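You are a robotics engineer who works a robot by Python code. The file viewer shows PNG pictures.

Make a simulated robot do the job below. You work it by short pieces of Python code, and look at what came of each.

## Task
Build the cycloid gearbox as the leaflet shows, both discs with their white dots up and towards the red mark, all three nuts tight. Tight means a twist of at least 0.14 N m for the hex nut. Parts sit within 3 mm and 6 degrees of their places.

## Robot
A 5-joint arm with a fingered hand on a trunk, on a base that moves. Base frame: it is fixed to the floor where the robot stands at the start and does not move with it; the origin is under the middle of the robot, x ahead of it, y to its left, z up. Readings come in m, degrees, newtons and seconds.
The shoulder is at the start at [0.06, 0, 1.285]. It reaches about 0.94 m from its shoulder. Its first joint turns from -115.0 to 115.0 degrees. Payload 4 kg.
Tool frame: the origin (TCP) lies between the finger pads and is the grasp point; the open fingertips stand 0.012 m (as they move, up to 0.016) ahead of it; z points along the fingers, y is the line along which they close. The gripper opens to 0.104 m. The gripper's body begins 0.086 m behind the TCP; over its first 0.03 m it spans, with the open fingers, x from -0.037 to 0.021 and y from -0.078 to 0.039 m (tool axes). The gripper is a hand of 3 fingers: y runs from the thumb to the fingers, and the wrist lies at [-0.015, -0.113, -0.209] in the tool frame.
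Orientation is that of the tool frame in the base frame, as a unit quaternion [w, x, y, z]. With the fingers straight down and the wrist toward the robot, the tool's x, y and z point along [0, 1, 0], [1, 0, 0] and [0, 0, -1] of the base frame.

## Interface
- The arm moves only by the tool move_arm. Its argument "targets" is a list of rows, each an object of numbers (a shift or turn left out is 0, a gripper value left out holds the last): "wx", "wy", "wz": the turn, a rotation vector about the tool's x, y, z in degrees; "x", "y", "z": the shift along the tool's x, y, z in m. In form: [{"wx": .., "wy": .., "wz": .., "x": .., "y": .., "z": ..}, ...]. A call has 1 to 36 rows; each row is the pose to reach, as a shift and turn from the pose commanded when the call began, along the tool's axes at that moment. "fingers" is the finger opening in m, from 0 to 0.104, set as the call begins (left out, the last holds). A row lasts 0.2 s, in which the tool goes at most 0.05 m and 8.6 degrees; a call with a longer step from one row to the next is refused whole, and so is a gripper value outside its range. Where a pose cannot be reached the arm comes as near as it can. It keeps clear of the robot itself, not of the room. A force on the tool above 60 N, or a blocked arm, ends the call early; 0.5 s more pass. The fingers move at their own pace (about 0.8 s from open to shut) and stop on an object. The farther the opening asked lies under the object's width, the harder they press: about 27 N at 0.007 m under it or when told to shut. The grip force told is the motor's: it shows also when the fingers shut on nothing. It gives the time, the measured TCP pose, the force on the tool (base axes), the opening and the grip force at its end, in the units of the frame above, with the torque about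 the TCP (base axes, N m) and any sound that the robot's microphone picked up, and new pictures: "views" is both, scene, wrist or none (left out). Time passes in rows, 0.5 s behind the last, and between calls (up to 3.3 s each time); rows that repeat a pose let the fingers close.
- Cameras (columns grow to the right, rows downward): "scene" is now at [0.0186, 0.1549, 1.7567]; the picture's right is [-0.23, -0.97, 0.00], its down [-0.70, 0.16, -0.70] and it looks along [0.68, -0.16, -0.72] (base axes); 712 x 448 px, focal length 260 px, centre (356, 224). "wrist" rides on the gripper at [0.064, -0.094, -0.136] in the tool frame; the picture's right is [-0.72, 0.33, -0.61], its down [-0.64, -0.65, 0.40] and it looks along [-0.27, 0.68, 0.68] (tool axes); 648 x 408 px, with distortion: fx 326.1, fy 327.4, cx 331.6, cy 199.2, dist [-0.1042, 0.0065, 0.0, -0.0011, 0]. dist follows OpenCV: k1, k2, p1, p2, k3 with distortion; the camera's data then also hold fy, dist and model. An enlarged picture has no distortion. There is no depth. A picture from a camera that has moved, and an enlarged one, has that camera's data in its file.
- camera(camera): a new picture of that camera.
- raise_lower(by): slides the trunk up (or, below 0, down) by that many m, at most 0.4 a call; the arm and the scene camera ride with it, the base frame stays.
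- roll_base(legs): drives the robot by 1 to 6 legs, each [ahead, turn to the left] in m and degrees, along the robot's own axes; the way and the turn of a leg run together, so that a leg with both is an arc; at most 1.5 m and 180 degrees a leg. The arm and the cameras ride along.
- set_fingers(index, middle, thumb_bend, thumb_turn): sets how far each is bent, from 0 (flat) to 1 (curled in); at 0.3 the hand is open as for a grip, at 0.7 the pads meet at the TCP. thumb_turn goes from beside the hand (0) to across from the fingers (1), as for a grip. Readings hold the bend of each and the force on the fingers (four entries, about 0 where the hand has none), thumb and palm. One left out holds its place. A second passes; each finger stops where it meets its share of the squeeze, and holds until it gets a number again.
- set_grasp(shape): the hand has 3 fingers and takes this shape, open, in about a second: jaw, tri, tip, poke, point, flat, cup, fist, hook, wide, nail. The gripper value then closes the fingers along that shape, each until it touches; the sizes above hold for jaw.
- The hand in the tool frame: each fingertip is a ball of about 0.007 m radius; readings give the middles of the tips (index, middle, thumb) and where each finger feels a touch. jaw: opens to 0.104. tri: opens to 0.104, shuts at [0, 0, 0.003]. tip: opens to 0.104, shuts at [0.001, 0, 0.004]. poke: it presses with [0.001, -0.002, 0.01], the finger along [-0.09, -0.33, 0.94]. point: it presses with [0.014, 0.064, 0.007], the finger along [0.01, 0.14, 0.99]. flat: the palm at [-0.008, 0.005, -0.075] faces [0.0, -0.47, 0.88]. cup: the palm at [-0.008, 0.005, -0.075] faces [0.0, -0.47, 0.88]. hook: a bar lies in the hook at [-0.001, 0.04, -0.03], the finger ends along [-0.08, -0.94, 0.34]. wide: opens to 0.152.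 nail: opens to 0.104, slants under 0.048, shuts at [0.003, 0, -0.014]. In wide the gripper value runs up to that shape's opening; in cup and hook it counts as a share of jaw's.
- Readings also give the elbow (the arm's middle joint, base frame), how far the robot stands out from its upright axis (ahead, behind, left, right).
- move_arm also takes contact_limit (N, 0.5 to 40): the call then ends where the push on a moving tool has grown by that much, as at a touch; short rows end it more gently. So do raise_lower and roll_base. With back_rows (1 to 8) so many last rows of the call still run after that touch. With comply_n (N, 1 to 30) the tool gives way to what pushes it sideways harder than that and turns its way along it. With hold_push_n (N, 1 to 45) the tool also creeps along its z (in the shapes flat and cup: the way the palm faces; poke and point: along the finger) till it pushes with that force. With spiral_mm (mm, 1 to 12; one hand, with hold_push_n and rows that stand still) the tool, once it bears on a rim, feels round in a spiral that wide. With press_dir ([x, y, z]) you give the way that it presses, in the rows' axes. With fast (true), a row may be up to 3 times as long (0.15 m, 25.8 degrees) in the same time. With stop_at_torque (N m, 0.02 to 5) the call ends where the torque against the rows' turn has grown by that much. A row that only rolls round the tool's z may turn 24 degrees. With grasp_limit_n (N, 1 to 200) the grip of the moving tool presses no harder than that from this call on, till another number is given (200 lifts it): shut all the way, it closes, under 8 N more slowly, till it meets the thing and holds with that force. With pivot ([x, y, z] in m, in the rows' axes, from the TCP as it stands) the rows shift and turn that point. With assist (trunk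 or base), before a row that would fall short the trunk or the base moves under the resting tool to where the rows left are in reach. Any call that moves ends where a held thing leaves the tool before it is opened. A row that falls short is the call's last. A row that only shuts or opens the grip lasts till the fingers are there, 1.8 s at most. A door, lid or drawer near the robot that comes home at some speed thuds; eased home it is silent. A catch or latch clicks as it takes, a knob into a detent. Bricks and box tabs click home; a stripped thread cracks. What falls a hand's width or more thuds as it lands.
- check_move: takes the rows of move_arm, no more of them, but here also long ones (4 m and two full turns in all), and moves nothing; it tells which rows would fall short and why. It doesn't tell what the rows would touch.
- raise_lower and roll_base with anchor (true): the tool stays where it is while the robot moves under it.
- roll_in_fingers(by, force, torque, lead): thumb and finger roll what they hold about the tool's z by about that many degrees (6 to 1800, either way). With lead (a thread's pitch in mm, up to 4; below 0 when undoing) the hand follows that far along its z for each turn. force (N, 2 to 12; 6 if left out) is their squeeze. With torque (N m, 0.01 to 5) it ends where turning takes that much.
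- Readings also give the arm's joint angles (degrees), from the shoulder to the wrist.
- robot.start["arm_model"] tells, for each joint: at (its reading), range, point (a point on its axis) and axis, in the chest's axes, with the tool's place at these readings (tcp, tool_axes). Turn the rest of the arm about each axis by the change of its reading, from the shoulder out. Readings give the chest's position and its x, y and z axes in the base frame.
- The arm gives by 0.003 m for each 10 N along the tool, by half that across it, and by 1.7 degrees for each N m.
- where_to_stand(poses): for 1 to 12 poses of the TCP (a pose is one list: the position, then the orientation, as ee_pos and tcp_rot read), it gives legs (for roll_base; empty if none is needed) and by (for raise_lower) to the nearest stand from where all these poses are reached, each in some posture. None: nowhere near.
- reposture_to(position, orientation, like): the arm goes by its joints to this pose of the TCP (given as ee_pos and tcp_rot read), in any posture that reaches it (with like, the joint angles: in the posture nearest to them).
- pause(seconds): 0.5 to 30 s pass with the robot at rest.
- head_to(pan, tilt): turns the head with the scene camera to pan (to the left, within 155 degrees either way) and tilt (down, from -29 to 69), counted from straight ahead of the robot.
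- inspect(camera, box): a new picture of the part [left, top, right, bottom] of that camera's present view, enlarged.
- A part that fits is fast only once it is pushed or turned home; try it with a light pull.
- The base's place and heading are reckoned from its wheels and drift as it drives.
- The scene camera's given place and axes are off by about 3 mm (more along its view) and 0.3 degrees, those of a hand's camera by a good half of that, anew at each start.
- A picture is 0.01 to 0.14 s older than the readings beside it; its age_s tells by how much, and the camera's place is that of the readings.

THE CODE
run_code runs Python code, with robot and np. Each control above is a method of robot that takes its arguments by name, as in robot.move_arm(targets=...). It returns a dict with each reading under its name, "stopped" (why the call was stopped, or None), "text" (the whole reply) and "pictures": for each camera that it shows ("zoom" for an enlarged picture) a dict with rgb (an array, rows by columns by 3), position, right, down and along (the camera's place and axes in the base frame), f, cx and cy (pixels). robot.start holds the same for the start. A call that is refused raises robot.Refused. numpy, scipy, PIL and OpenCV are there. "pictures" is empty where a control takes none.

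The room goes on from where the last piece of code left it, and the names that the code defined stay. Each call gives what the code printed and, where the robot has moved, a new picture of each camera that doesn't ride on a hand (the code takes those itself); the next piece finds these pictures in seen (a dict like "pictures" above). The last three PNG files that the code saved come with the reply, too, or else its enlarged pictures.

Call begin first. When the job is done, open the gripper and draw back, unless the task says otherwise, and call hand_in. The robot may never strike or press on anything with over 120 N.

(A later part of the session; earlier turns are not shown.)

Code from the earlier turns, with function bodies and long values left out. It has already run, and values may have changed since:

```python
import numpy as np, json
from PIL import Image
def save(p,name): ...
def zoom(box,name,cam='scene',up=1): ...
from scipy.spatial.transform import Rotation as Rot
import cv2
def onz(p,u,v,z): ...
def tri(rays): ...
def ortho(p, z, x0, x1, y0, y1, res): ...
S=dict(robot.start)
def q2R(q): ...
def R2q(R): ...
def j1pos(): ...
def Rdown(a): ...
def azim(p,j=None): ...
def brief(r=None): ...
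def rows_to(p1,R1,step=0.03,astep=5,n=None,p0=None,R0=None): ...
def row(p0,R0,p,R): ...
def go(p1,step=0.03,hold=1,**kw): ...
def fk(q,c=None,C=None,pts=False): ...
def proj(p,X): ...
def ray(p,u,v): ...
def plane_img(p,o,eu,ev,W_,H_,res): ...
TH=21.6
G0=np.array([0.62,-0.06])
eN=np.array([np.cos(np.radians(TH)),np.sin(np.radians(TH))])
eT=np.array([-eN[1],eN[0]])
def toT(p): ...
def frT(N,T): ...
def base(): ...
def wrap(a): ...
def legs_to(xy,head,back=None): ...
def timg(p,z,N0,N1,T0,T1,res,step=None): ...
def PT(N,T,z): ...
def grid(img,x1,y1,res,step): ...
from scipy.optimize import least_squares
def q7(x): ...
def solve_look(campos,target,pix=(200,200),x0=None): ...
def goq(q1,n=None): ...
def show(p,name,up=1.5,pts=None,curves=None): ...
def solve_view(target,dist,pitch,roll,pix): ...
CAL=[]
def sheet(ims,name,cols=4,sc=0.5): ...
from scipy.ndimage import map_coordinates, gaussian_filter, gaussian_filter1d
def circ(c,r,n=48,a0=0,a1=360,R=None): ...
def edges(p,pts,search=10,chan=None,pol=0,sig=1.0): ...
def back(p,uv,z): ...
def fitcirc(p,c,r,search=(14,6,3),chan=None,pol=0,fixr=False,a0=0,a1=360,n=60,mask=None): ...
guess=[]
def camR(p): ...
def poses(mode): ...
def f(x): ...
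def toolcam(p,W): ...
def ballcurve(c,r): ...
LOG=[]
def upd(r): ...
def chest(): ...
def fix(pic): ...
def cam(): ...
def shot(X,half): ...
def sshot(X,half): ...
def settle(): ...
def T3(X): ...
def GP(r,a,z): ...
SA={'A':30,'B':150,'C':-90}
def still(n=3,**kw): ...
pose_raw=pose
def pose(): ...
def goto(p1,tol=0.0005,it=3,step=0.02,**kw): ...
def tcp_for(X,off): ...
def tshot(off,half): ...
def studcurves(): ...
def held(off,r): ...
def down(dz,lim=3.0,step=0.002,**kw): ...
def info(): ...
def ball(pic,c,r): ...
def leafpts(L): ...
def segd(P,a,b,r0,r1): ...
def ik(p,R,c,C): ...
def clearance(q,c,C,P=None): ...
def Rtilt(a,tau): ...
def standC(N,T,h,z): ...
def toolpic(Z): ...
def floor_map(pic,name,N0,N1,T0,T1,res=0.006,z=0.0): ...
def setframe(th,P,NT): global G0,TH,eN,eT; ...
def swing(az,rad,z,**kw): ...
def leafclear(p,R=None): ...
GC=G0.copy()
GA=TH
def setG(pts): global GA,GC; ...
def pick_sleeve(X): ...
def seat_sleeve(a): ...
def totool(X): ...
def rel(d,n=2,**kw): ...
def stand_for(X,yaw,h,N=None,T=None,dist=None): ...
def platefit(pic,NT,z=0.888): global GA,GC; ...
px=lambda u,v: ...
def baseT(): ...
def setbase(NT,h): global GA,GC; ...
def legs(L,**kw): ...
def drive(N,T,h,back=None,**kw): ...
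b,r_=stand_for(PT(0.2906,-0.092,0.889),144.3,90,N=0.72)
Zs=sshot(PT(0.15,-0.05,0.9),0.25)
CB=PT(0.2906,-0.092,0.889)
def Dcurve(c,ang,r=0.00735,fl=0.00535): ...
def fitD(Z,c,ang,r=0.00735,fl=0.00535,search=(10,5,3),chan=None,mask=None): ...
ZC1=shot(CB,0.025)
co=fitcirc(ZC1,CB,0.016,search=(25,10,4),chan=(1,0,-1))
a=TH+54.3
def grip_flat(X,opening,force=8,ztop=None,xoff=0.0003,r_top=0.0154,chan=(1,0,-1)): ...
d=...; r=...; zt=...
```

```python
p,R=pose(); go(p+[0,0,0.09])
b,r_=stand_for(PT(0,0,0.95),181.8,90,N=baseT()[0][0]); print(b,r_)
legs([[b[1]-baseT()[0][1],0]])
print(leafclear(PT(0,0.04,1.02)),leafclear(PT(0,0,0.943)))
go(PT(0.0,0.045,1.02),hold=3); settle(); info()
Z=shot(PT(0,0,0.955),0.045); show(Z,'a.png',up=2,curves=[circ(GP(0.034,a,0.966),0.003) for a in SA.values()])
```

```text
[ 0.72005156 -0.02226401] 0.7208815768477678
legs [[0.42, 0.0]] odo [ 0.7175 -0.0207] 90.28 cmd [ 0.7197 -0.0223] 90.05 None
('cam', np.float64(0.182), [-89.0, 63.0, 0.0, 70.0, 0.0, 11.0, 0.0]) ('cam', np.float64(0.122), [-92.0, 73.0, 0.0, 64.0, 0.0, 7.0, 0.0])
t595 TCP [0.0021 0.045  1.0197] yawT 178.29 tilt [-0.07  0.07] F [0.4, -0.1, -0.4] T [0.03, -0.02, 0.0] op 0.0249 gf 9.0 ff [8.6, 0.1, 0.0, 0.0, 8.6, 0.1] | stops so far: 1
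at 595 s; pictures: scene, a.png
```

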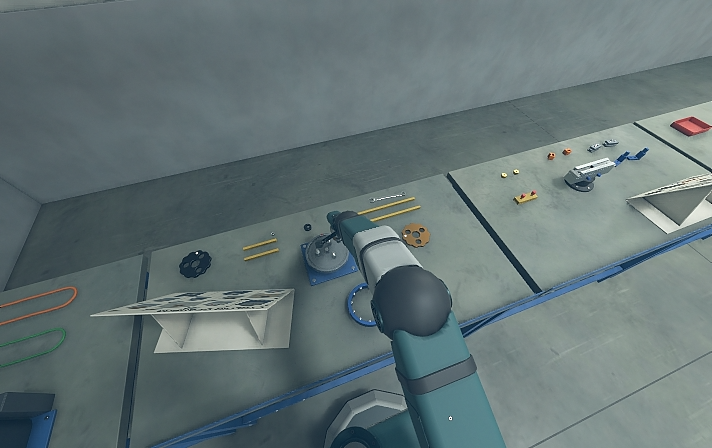

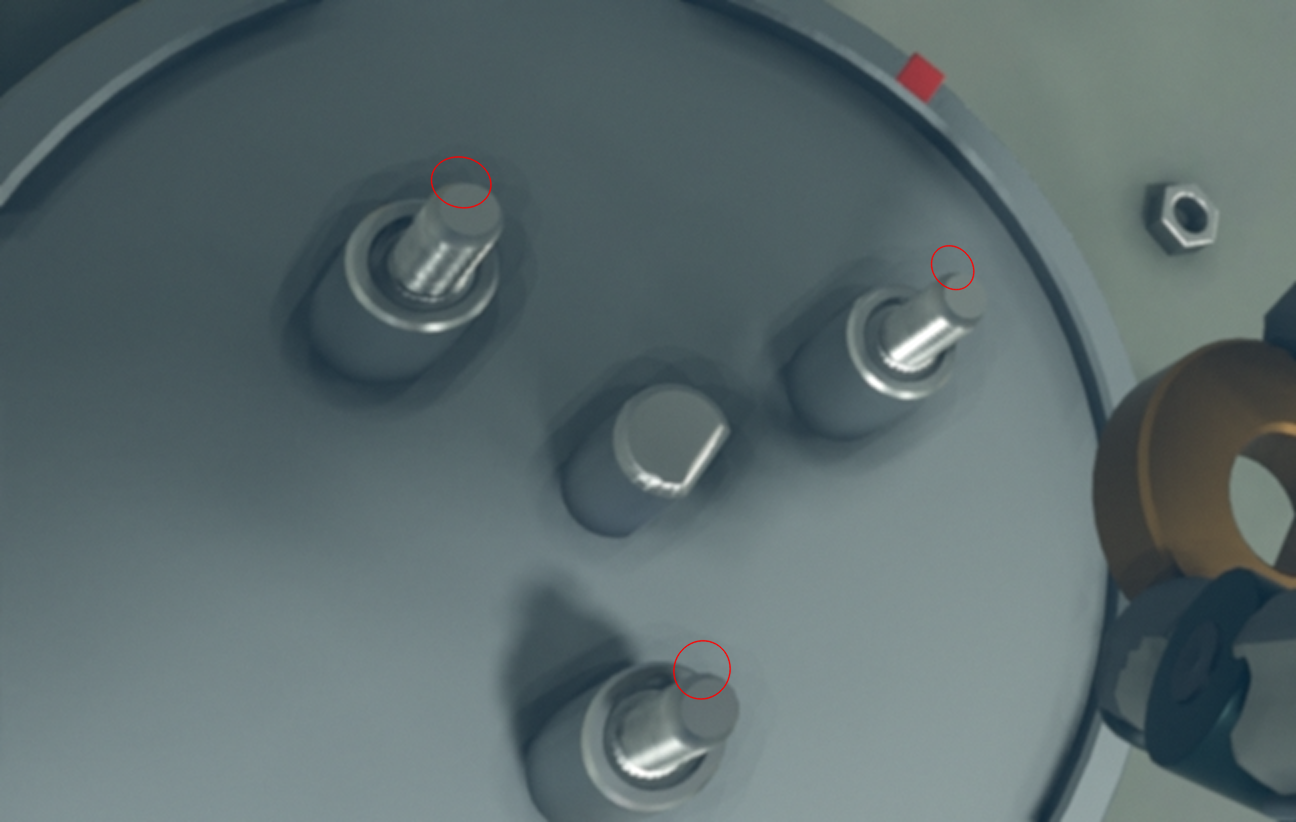

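```python
def clickG(Z,up=2,**k): setG({n:onz(Z,u[0]/up,u[1]/up,0.966) for n,u in k.items()})
clickG(Z,C=(469,210),B=(961,297),A=(707,706))
Zt=tshot([0,0,0.004],0.025)
c=fitcirc(Zt,[0,0,zt],0.0154,search=(14,5,3),chan=(1,0,-1)); print(c[:3])
HOFF=np.array([c[0][1]-0.0025,c[0][0]-0.0001,-zt+0.009])   # hole centre at the cam's underside, tool frame
g=tcp_for(PT(0,0,0.975),HOFF); goto(g); 
g=tcp_for(PT(0,0,0.952),HOFF); r=down(0.022,lim=2,step=0.003); goto(g); settle(); info()
def shaftD(z,r=0.007,fl=0.005): return Dcurve(PT(0,0,z),TH+90,r,fl)
Z=shot(PT(0,0,0.95),0.04)
p,R=pose()
show(Z,'a.png',up=2,curves=studcurves()[0::3]+[shaftD(0.9475),shaftD(0.930),held([c[0][1],c[0][0],-zt],0.0154)])
```

```text
shift mm [1.81 3.18] dth -0.60 scale 1.0024
(array([ 0.0002516 , -0.00092163, -0.0032788 ]), np.float64(0.015989660404660187), 0.048388605637827986)
t603 TCP [ 2.00e-04 -3.50e-03  9.64e-01] yawT -177.18 tilt [-0.2  -0.07] F [0.5, 0.1, -0.6] T [0.0, -0.01, 0.03] op 0.0258 gf 8.6 ff [8.4, 0.0, 0.0, 0.1, 8.4, 0.1] | stops so far: 1
at 603 s; pictures: scene, a.png
```

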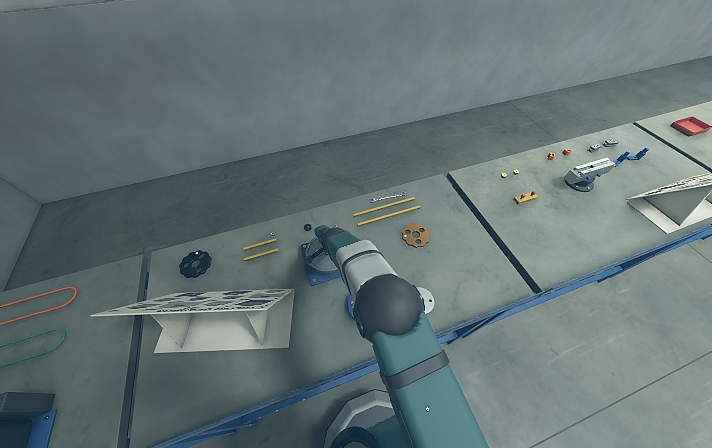

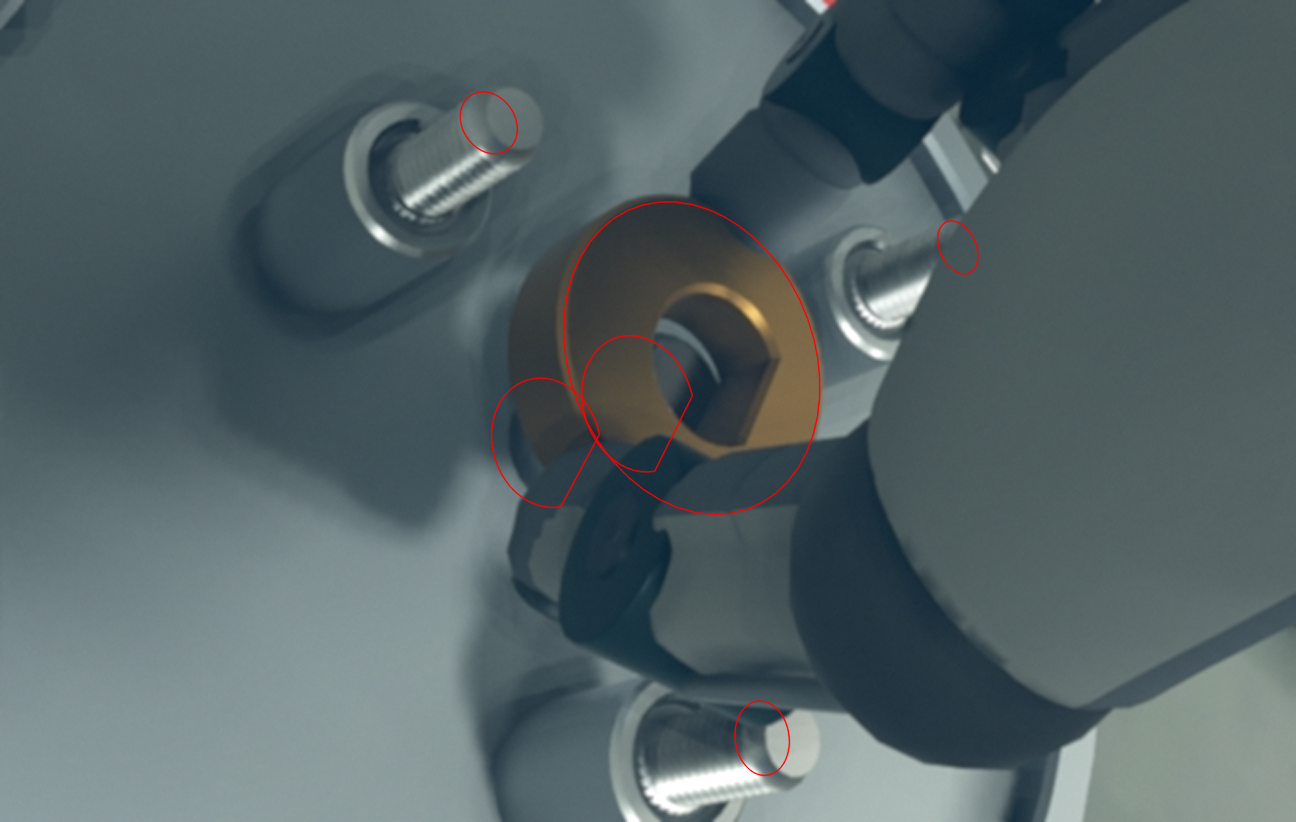

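```python
for z in (0.966,0.967,0.968):
    a=onz(Z,792/2,743/2,z); c_=onz(Z,514/2,117/2,z); print(z,T3(a),T3(c_),np.linalg.norm(a-c_).round(5))
p0,R0=pose_raw(); pf,Rf=fk(S['joint angles']); print(T3(p0),T3(pf),np.degrees(Rot.from_matrix(R0@Rf.T).as_rotvec()))
for l in LOG[-14:]:
    C=np.array(l['chest axes']).T; pf,Rf=fk(l['joint angles'],np.array(l['chest position']),C); print(l['clock'],l['joint angles'],l['chest position'],((np.array(l['ee_pos'])-pf)*1000).round(1),np.degrees(Rot.from_matrix(q2R(l['tcp_rot'])@Rf.T).as_rotvec()).round(2))
```

```text
0.966 [0.028 0.02  0.966] [-0.0024 -0.0324  0.966 ] 0.06054
0.967 [0.0286 0.0193 0.967 ] [-0.0016 -0.0326  0.967 ] 0.06009
0.968 [0.0291 0.0187 0.968 ] [-8.00e-04 -3.29e-02  9.68e-01] 0.05964
[-6.00e-04 -3.30e-03  9.64e-01] [ 8.000e-04 -3.700e-03  9.639e-01] [0.02082841 0.18212523 0.15628589]
586.6 [-54.1, 52.9, 0.0, 114.6, 0.0, -24.4, 0.0] [0.7226, -0.4775, 1.3158] [ 1.1 -1.7 -0.2] [-0.06  0.04 -0.03]
588.0 [-54.2, 38.7, 0.0, 119.8, 0.0, -15.6, -0.1] [0.7222, -0.4773, 1.3158] [ 0.1 -1.6 -0.3] [ 0.17 -0.01 -0.05]
590.7 [-54.2, 38.8, 0.0, 119.8, 0.0, -15.6, -0.1] [0.6112, -0.0711, 1.3171] [-0.2 -1.8 -1.8] [ 0.02  0.1  -0.02]
594.2 [-88.2, 62.3, 0.0, 70.3, 0.0, 10.4, -0.1] [0.6109, -0.0711, 1.3171] [ 0.7 -0.  -0.8] [0.   0.11 0.  ]
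594.7 [-88.2, 62.3, 0.0, 70.3, 0.0, 10.3, -0.1] [0.6111, -0.0709, 1.3171] [ 1.2  0.1 -1. ] [ 0.03  0.   -0.09]
595.8 [-91.9, 66.5, 0.0, 67.6, 0.0, 9.0, 0.0] [0.6111, -0.0707, 1.3171] [-0.2 -0.6 -2.2] [-0.   -0.04  0.05]
596.5 [-91.8, 66.2, 0.0, 68.3, 0.0, 8.5, -0.1] [0.611, -0.071, 1.3171] [ 1.   0.5 -1.1] [ 0.02 -0.06  0.07]
597.2 [-91.9, 66.2, 0.0, 68.5, 0.0, 8.4, 0.0] [0.6111, -0.0709, 1.3171] [ 0.7 -1.1 -1.7] [0.06 0.05 0.05]
598.2 [-91.8, 66.3, 0.0, 68.4, 0.0, 8.2, 0.2] [0.611, -0.0709, 1.3171] [ 0.3  0.3 -1.4] [-0.05  0.1  -0.01]
600.2 [-91.8, 69.1, 0.0, 66.8, 0.0, 6.9, 0.3] [0.6111, -0.0709, 1.3171] [ 0.9  0.4 -0.8] [-0.05  0.09  0.07]
600.9 [-91.8, 69.4, 0.0, 66.5, 0.0, 6.9, 0.3] [0.6111, -0.0709, 1.3171] [ 0.2 -0.4 -1.2] [-0.05  0.09  0.07]
601.6 [-91.8, 69.2, 0.0, 66.6, 0.0, 7.2, -0.4] [0.611, -0.0709, 1.3171] [-0.2 -0.4 -1.2] [-0.01  0.07  0.18]
602.3 [-91.9, 69.3, 0.0, 66.6, 0.0, 7.1, -0.3] [0.6111, -0.0709, 1.3171] [-1.2  0.1 -0.1] [0.05 0.09 0.16]
602.8 [-91.9, 69.3, 0.0, 66.6, 0.0, 7.2, -0.3] [0.6111, -0.0709, 1.3171] [-1.5  0.   0.1] [0.02 0.18 0.16]
at 603 s; pictures: none, as the robot has not moved
```

```python
ZA_=shot(GP(0.034,30,0.952),0.018); ZC_=shot(GP(0.034,-90,0.952),0.018)
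show(ZA_,'a.png',curves=studcurves()); show(ZC_,'b.png',curves=studcurves())
print({k:v for k,v in ZA_.items() if k in('f','cx','cy','age_s')},{k:v for k,v in Z.items() if k in('f','cx','cy','age_s')}); print(S['chest axes'])
```

```text
{'f': 1798.3, 'cx': 418.1, 'cy': -563.7, 'age_s': 0.103} {'f': 917.9, 'cx': 381.5, 'cy': -11.8, 'age_s': 0.103}
[[-0.2623, 0.965, 0.0], [-0.965, -0.2623, -0.0004], [-0.0003, -0.0001, 1.0]]
at 603 s; pictures: a.png, b.png
```

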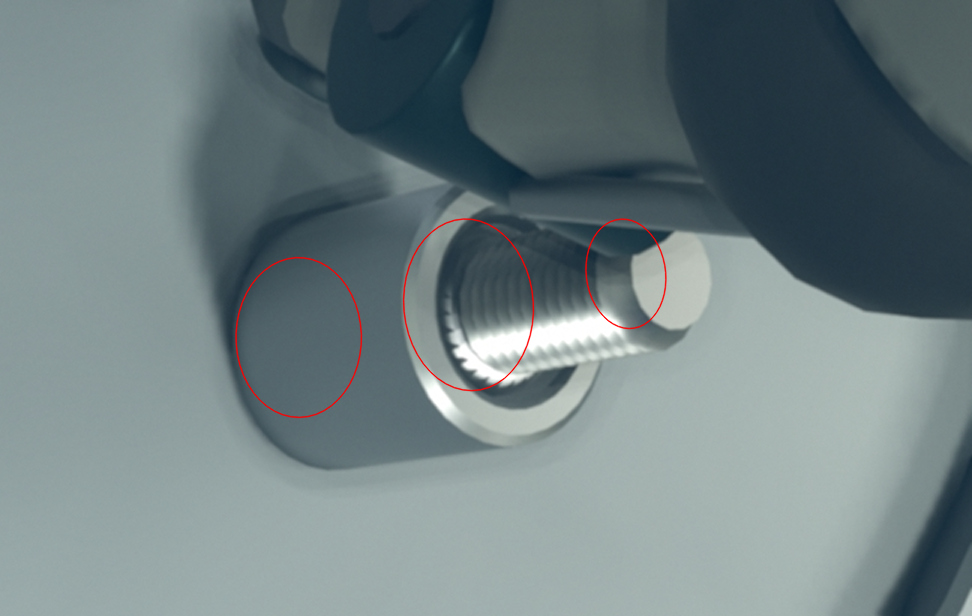

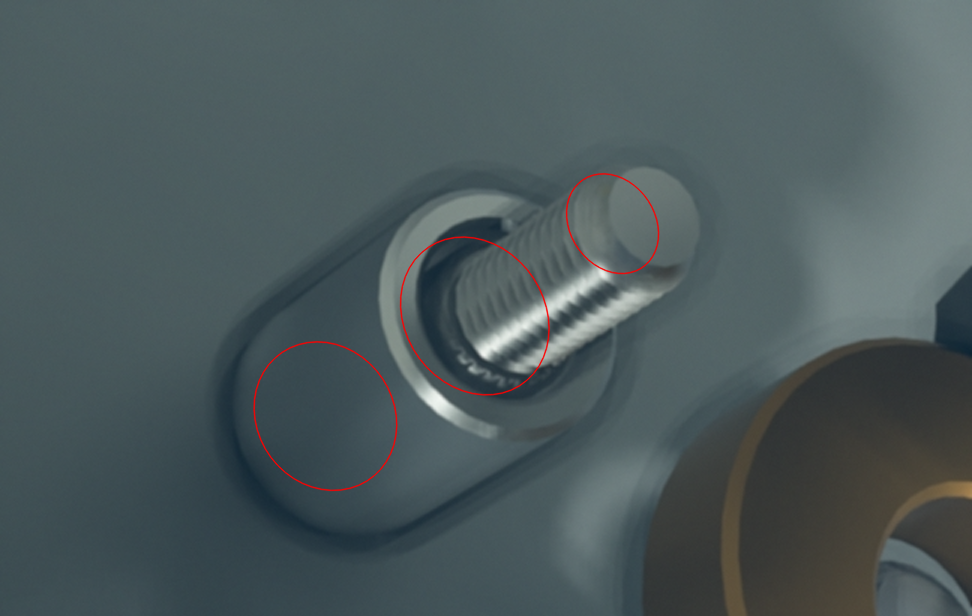

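```python
for nm,Zx,u,us in (('A',ZA_,(671,276),(505,310)),('C',ZC_,(654,216),(500,314))):
    print(nm,T3(onz(Zx,u[0]/1.5,u[1]/1.5,0.966)),T3(GP(0.034,SA[nm],0.966)))
    c_=fitcirc(Zx,onz(Zx,us[0]/1.5,us[1]/1.5,0.9497),0.008,search=(6,3)); print('  sleeve',T3(c_[0]),c_[1:3])
def f(x):
    res=[]
    for nm,Zx,u in (('A',ZA_,(671,276)),('C',ZC_,(654,216))):
        res+=list(proj(Zx,GP(0.034,SA[nm]+x[3],0.966)+x[:3])-np.array(u)/1.5)
    return res
s=least_squares(f,[0,0,0,0],x_scale=[1e-3,1e-3,1e-3,1]); print(s.x[:2]@eN,s.x[:2]@eT,s.x[2:])
```

```text
A [0.0277 0.0199 0.966 ] [0.0294 0.017  0.966 ]
  sleeve [0.0281 0.0195 0.9497] (np.float64(0.007830022458755635), 0.07949605710280955)
C [-0.0023 -0.0323  0.966 ] [ 0.    -0.034  0.966]
  sleeve [-0.0014 -0.0328  0.9497] (np.float64(0.008062404384386688), 0.03142797207764895)
-6.132164062193743e-05 0.0009873587965367504 [0.00302367 0.06249874]
at 603 s; pictures: none, as the robot has not moved
```

```python
p,R=pose(); go(p+[0,0,0.03],step=0.006)
VV=[]
for N,T,z in [(0.0,0.05,0.99),(-0.04,0.06,1.0),(0.04,0.05,1.0),(-0.03,0.07,1.08),(0.03,0.09,1.05)]:
    go(PT(N,T,z),hold=3); settle()
    VV.append({k:shot(GP(0.034,a,0.966),0.009) for k,a in SA.items()}); VV[-1]['log']=LOG[-1]
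ims=[]
for v in VV:
    for k,a in SA.items():
        Zx=v[k]; u=proj(Zx,GP(0.034,a,0.966)); sc=Zx['f']/np.linalg.norm(GP(0.034,a,0.966)-Zx['position'])
        im=timg(Zx,0.966,*(toT(GP(0.034,a,0))[0]+np.array([-0.0075,0.0075])),*(toT(GP(0.034,a,0))[1]+np.array([-0.0075,0.0075])),0.00006)
        im=cv2.normalize(im,None,0,255,cv2.NORM_MINMAX); cv2.circle(im,(125,125),50,(255,0,0),1); cv2.drawMarker(im,(125,125),(255,0,0),0,8,1); ims.append(im)
sheet([ims[i*3+j] for j in range(3) for i in range(5)],'a.png',cols=5,sc=1)
```

```text
at 613 s; pictures: scene, a.png
```

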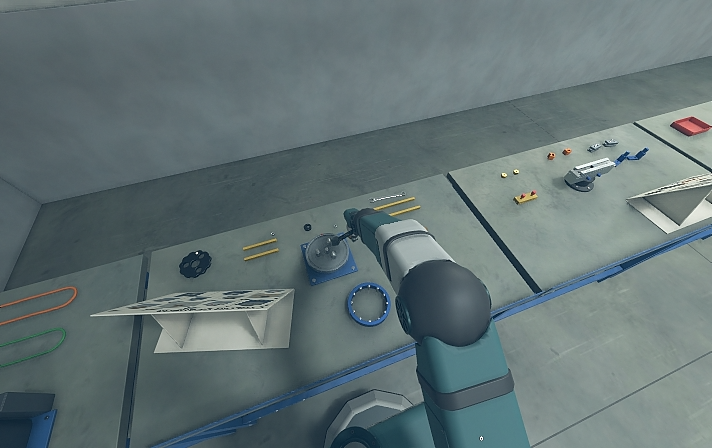

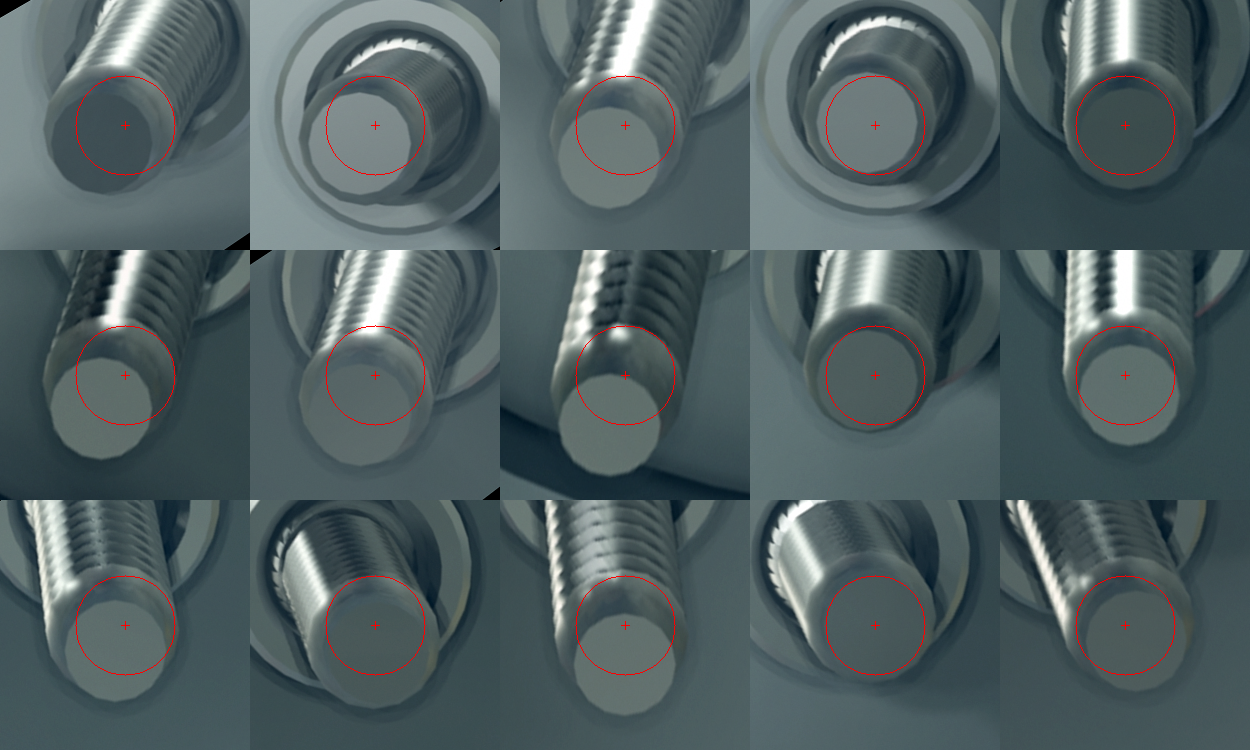

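```python
man={'A':[(102,144),(110,143),(108,157),(117,124),(127,137)],'B':[(101,158),(110,164),(110,174),(118,130),(130,145)],'C':[(116,150),(124,155),(125,164),(125,130),(137,140)]}
OB=[]
for i,v in enumerate(VV):
    for k,a in SA.items():
        u=man[k][i]; t=toT(GP(0.034,a,0))+np.array([125-u[1],125-u[0]])*0.00006; X=PT(*t,0.966)
        c_=fitcirc(v[k],X,0.00303,search=(5,3),fixr=True)
        OB.append((i,k,v[k],proj(v[k],c_[0]))); print(i,k,((c_[0]-X)*1000).round(2)[:2],round(c_[2],3),end=' | ')
    print()
def f(x,fixr=False):
    res=[]
    for i,k,Zx,uv in OB:
        X=GP(x[4],SA[k]+x[3],0.966)+x[:3]-x[5+3*i:8+3*i]; res+=list((proj(Zx,X)-uv)/Zx['f']*np.linalg.norm(X-Zx['position'])*1000/0.08)
    return np.r_[res,x[5:]*1000/0.35]
s=least_squares(f,np.r_[0,0,0,0,0.034,np.zeros(15)],x_scale=np.r_[1e-3,1e-3,1e-3,1,np.ones(16)*1e-3])
sd=np.sqrt(np.diag(np.linalg.inv(s.jac.T@s.jac)))
print(s.x[:2]@eN,s.x[:2]@eT,s.x[2:5],sd[:5]); print((s.x[5:]*1000).reshape(5,3).round(2),np.std(s.fun[:30]))
```

```text
0 A [0.05 0.04] 0.026 | 0 B [-0.   -0.02] 0.019 | 0 C [-0.04  0.03] 0.025 | 
1 A [-0.02  0.02] 0.012 | 1 B [-0.04 -0.02] 0.017 | 1 C [ 0.1  -0.22] 0.056 | 
2 A [-0.01 -0.07] 0.016 | 2 B [-0.03  0.  ] 0.013 | 2 C [-0.01  0.01] 0.019 | 
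3 A [0.09 0.02] 0.042 | 3 B [-0.11  0.01] 0.045 | 3 C [0.14 0.  ] 0.086 | 
4 A [-0.07 -0.18] 0.037 | 4 B [-0.01  0.03] 0.043 | 4 C [-0.06  0.03] 0.044 | 
0.0005278965644163624 0.00023577251437859062 [0.0038458  0.01029646 0.03378482] [0.00035824 0.00016692 0.00069    0.03003299 0.00012096]
[[ 0.06 -0.43  0.24]
 [ 0.81  0.2  -0.7 ]
 [-0.24  0.02 -0.1 ]
 [-0.29 -0.12 -0.  ]
 [-0.34  0.33  0.57]] 0.42335008975176197
at 613 s; pictures: none, as the robot has not moved
```

```python
ZS=0.9685
def f2(x): return f(np.r_[x[:4],0.034,x[4:]])
s=least_squares(f2,np.zeros(19),x_scale=np.r_[1e-3,1e-3,1e-3,1,np.ones(15)*1e-3]); print(s.x[:4])
ZS=0.966+s.x[2]; setframe(TH+s.x[3],G0+s.x[:2],(0,0)); GC=G0.copy(); GA=TH
def studs_seen(keys='ABC',name='a.png',search=(12,6,3),zs=None):
    zs=zs or ZS; ims=[]; out={}
    for k in keys:
        X=GP(0.034,SA[k],zs); Zx=shot(X,0.009); c_=fitcirc(Zx,X,0.00303,search=search,fixr=True); d=toT(c_[0])-toT(X); out[k]=c_[0]
        print(k,'dN,dT mm',(d*1000).round(2),'res',round(c_[2],3))
        t=toT(X); im=timg(Zx,zs,t[0]-0.0075,t[0]+0.0075,t[1]-0.0075,t[1]+0.0075,0.00005)
        im=cv2.normalize(im,None,0,255,cv2.NORM_MINMAX); cv2.drawMarker(im,(150,150),(255,255,0),0,8,1); cv2.circle(im,(int(150-d[1]/5e-5),int(150-d[0]/5e-5)),60,(255,0,0),1); ims.append(im)
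    sheet(ims,name,cols=3,sc=1); return out
HOFF=np.array([-0.0025,0.0001,0.0123])
goto(tcp_for(PT(0,0,0.975),HOFF),it=1); r=down(0.022,lim=2,step=0.003); goto(tcp_for(PT(0,0,0.952),HOFF),it=1); settle(); info()
o=studs_seen('AC'); print('hole',T3(pose()[0]+pose()[1]@HOFF))
```

```text
[-0.00011395  0.00026507  0.00266425  0.01007604]
t620 TCP [ 0.001  -0.0037  0.9642] yawT -177.64 tilt [ 0.   -0.14] F [0.1, 0.1, -1.5] T [-0.01, -0.01, -0.01] op 0.0247 gf 9.8 ff [8.8, 0.0, 0.0, 0.0, 8.8, 0.0] | stops so far: 1
A dN,dT mm [-0.02  0.06] res 0.041
C dN,dT mm [-0.03  0.05] res 0.07
hole [ 9.000e-04 -1.200e-03  9.519e-01]
at 620 s; pictures: scene, a.png
```

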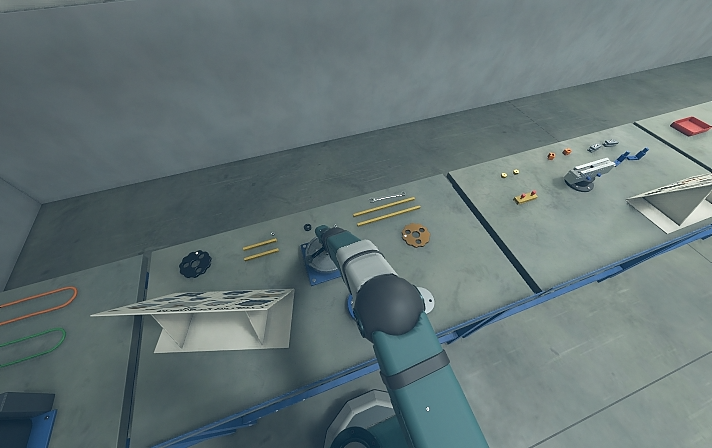

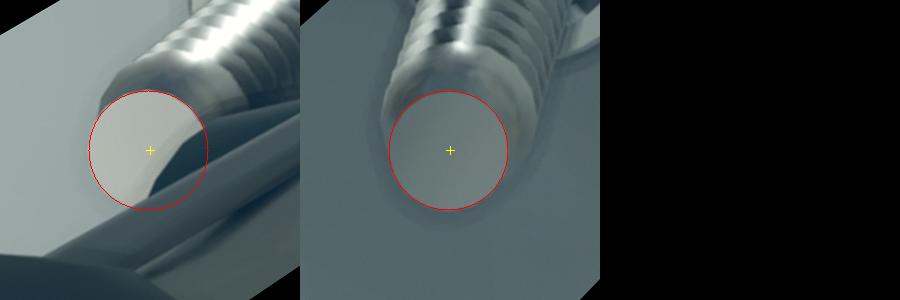

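```python
def nudge(dN,dT,dz=0,n=3,**kw):
    p,R=pose(); d=np.r_[dN*eN+dT*eT,dz]; R1=Rot.from_rotvec([0,0,np.radians(azim(p+d)-azim(p))]).as_matrix()@R
    return upd(robot.move_arm(targets=[row(p,R,p+d,R1)]*n,**kw))
nudge(-0.0009,0.0012); info(); o=studs_seen('AC'); h=pose()[0]+pose()[1]@HOFF; print('hole',T3(h))
r=down(0.012,lim=2.5,step=0.001); info(); print(S.get('touch')); print('hole',T3(pose()[0]+pose()[1]@HOFF))
Z=shot(PT(0,0,0.95),0.04); show(Z,'b.png',up=2)
```

```text
t621 TCP [ 3.00e-04 -2.90e-03  9.64e-01] yawT -177.58 tilt [-0.02 -0.23] F [0.2, -0.3, 0.2] T [0.02, 0.04, 0.01] op 0.0247 gf 9.1 ff [8.8, 0.0, 0.0, 0.1, 8.8, 0.0] | stops so far: 1
A dN,dT mm [ 0.4  -0.61] res 0.046
C dN,dT mm [ 0.6  -0.52] res 0.083
hole [ 1.000e-04 -4.000e-04  9.517e-01]
t624 TCP [-9.000e-04 -3.100e-03  9.532e-01] yawT -177.59 tilt [-0.04 -0.14] F [1.8, -0.6, -0.6] T [0.02, -0.02, 0.01] op 0.0248 gf 9.5 ff [8.0, 0.1, 0.0, 0.0, 9.1, 0.1] | stops so far: 1
[[0.0, 0.016, 0.0043], None, [-0.0002, -0.0156, 0.0029]]
hole [-1.100e-03 -6.000e-04  9.409e-01]
at 624 s; pictures: scene, a.png, b.png
```

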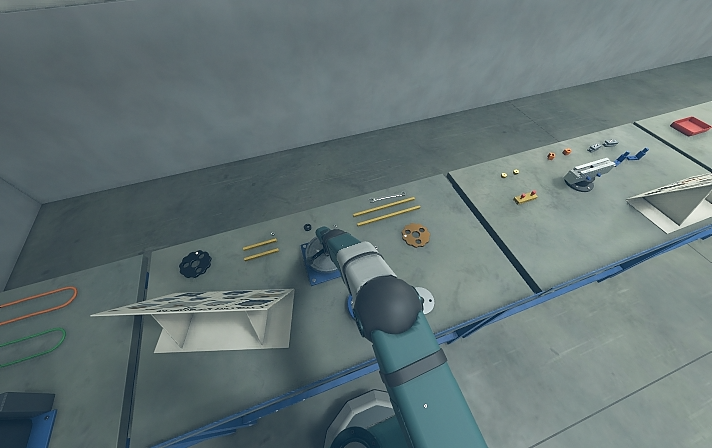

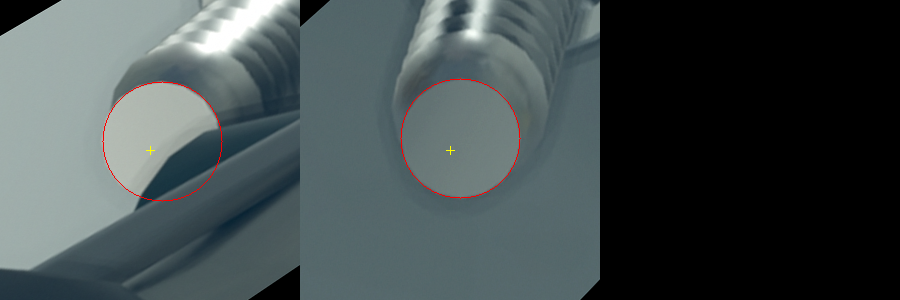

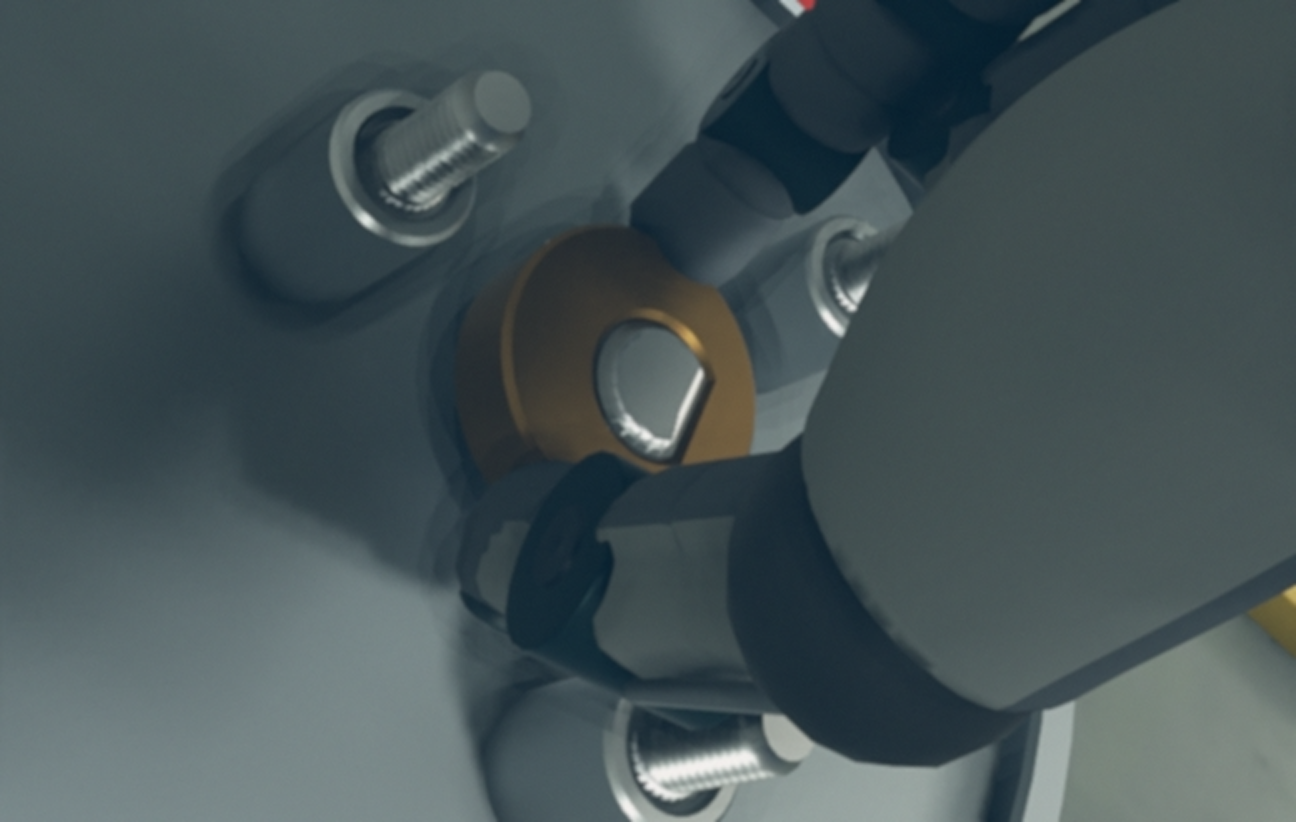

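```python
nudge(0.0005,0); r=down(0.014,lim=2.5,step=0.001); info(); print(S.get('touch')); print('hole',T3(pose()[0]+pose()[1]@HOFF))
Z=shot(PT(0,0,0.945),0.04); show(Z,'a.png',up=2)
if pose()[0][2]<0.946:
    still(4,fingers=0.04); info(); r=down(-0.045,lim=4,step=0.004); info()
    go(PT(0,0.04,1.01),hold=3); Z=shot(PT(0,0,0.945),0.045); show(Z,'b.png',up=2,curves=[circ(PT(0,-0.0025,ZS-0.027),0.0154),circ(PT(0,-0.0025,ZS-0.036),0.016)])
```

```text
t627 TCP [ 2.000e-04 -2.300e-03  9.438e-01] yawT -177.66 tilt [-0.04 -0.06] F [0.5, -0.1, 0.5] T [0.02, 0.01, 0.01] op 0.025 gf 9.0 ff [9.3, 0.1, 0.0, 0.0, 9.1, 0.0] | stops so far: 1
stopped in row 12: touch
[[-0.0001, 0.016, 0.0037], None, [-0.0006, -0.016, 0.0037]]
hole [0.000e+00 2.000e-04 9.315e-01]
t629 TCP [-0.     -0.0024  0.9433] yawT -177.65 tilt [-0.04 -0.07] F [-0.1, -0.6, 1.0] T [-0.05, 0.05, 0.01] op 0.0398 gf 0.2 ff [0.7, 0.0, 0.0, 0.0, 0.1, 0.0] | stops so far: 1
t632 TCP [ 0.     -0.0015  0.988 ] yawT -177.64 tilt [-0.08 -0.07] F [0.1, 0.6, -0.8] T [0.04, -0.02, 0.02] op 0.0391 gf 0.1 ff [0.0, 0.0, 0.0, 0.1, 0.1, 0.0] | stops so far: 1
at 633 s; pictures: scene, a.png, b.png
```

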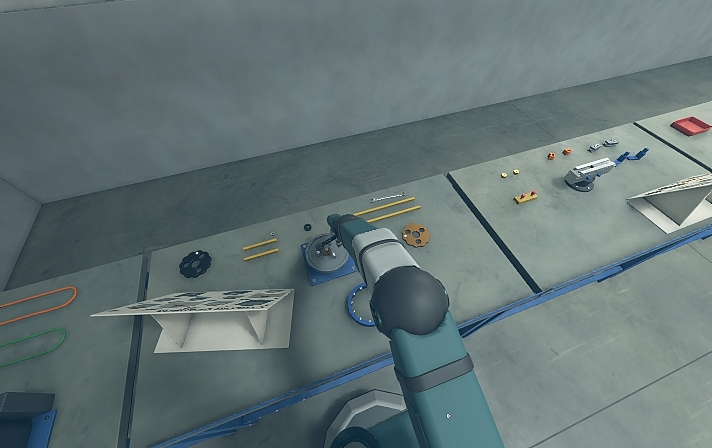

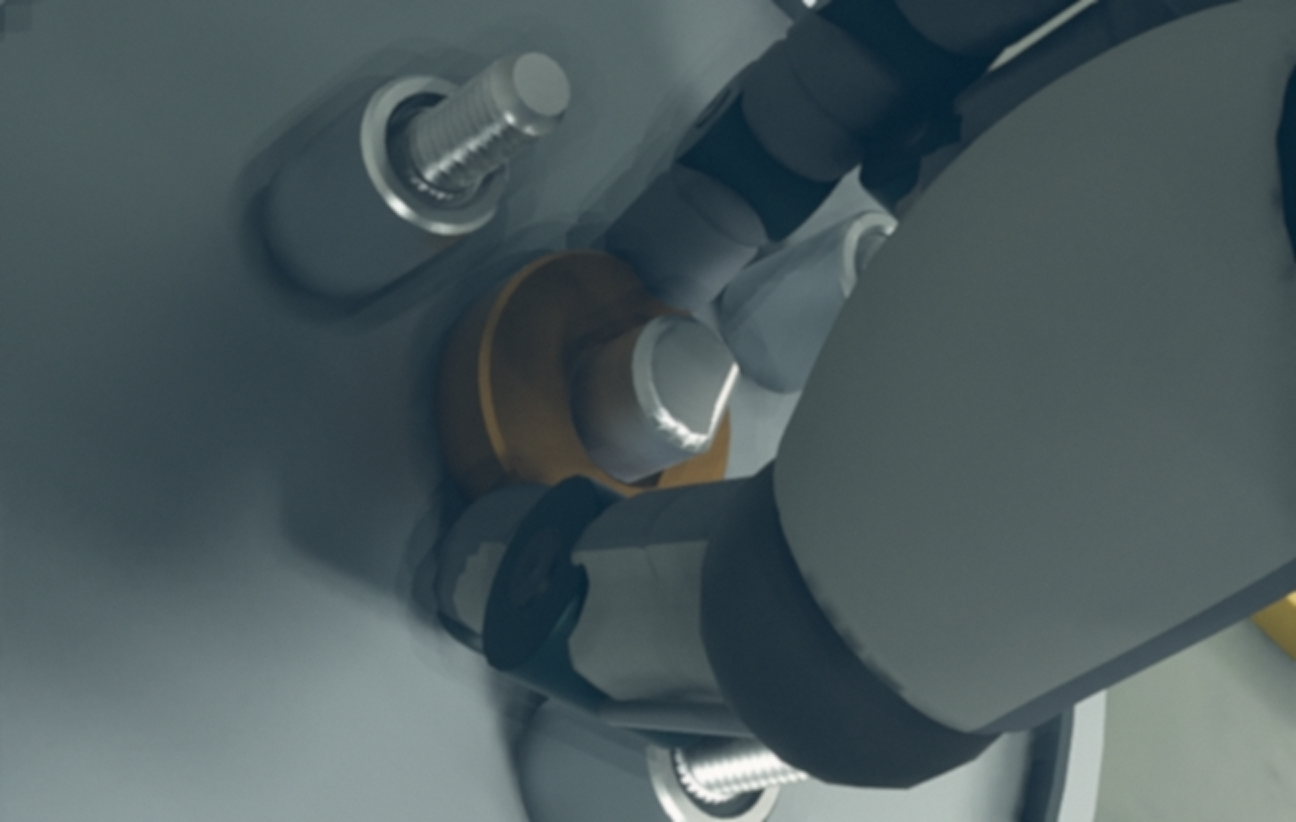

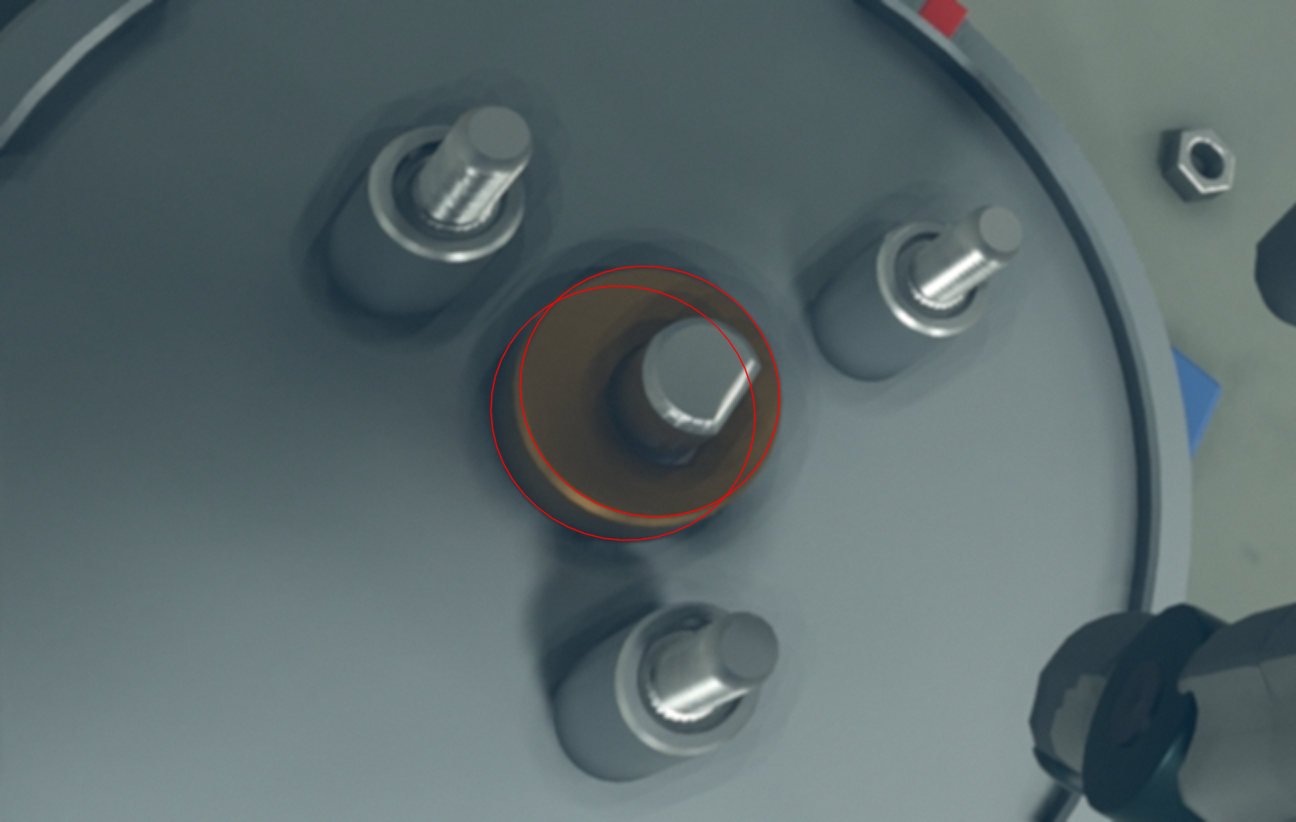

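```python
Zc=CAL[0]['Z']; c0=guess[0][0]; dot=guess[4][0]; a_dot=np.degrees(np.arctan2(*(dot-c0)[[1,0]]))
im=np.asarray(Zc['rgb']).astype(float); sig=gaussian_filter(im[...,0]-0.6*im[...,2],0.8)
th=np.arange(0,360,1.0); rs=np.arange(0.049,0.063,0.00005); prof=[]
for t in th:
    a=np.radians(t+a_dot); uv=proj(Zc,c0+rs[:,None]*np.array([np.cos(a),np.sin(a),0]))-.5
    v=map_coordinates(sig,[uv[:,1],uv[:,0]],order=1); prof.append(rs[np.argmin(gaussian_filter1d(np.gradient(v),3))])
prof=np.array(prof)
A=np.stack([np.ones_like(th),np.cos(np.radians(th)),np.sin(np.radians(th))]+[f_(np.radians(11*k*th)) for k in (1,2,3) for f_ in (np.cos,np.sin)],1)
co_=np.linalg.lstsq(A,prof,rcond=None)[0]; print((co_*1000).round(3),np.std(A@co_-prof)); print('lobe phase from dot',np.degrees(np.arctan2(co_[4],co_[3]))/11,prof.min(),prof.max())
go(PT(0.1,0.1,1.03)); go(PT(0.17,0.15,1.05),hold=3,fingers=0.1); settle()
ZR=shot(PT(0.225,0.083,0.9),0.09); show(ZR,'a.png')
go(PT(0.23,0.33,1.02),hold=3); settle()
ZK=shot(PT(0.27,0.255,0.884),0.06); show(ZK,'b.png')
```

```text
[ 5.4555e+01 -6.3000e-02 -5.0000e-03  8.9000e-02  2.4220e+00  2.5100e-01
 -2.0000e-02 -2.0000e-03  2.4000e-02] 0.00010457787833009942
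lobe phase from dot 7.989864149826156 0.05170000000000008 0.05685000000000023
at 639 s; pictures: scene, a.png, b.png
```

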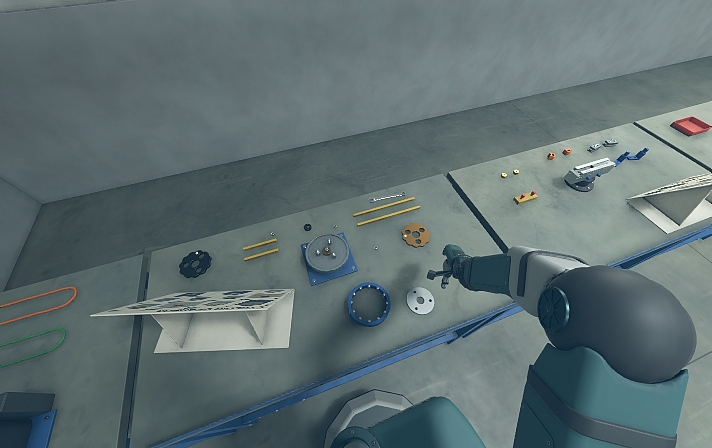

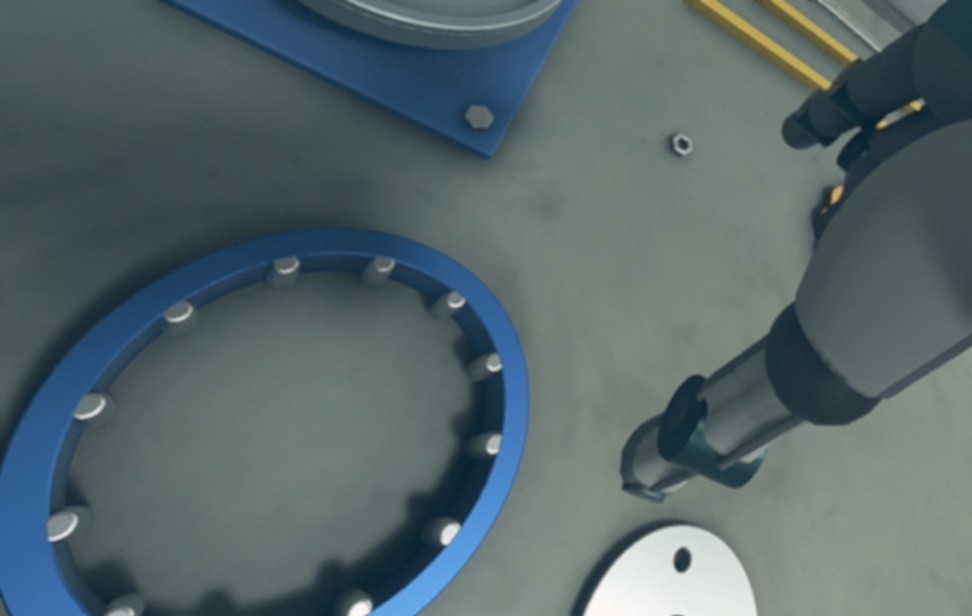

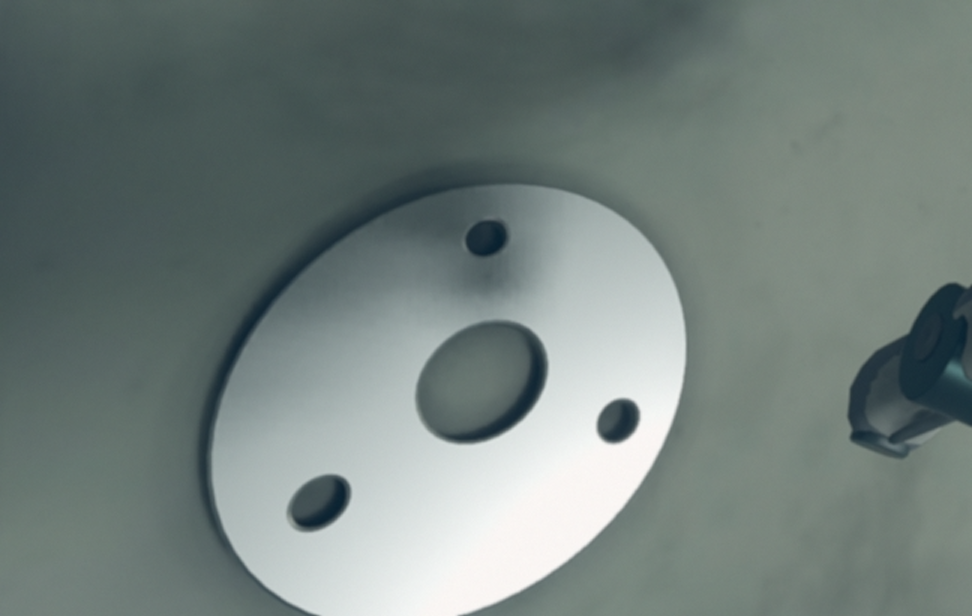

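```python
go(PT(0.3,0.33,1.15)); swing(0,0.48,1.2); upd(robot.raise_lower(by=0.1)); upd(robot.head_to(pan=20,tilt=40))
legs([[0,-25],[0.9,0],[0,25],[1.4,0],[1.4,0]])
r=upd(robot.head_to(pan=35,tilt=40)); floor_map(r['pictures']['scene'],'a.png',-1.5,3,3,8)
```

```text
legs [[0.0, -25.0], [0.9, 0.0], [0.0, 25.0], [1.4, 0.0], [1.4, 0.0]] odo [1.2506 3.5855] 85.27 cmd [1.0589 3.6025] 90.62 None
at 669 s; pictures: scene, a.png
```

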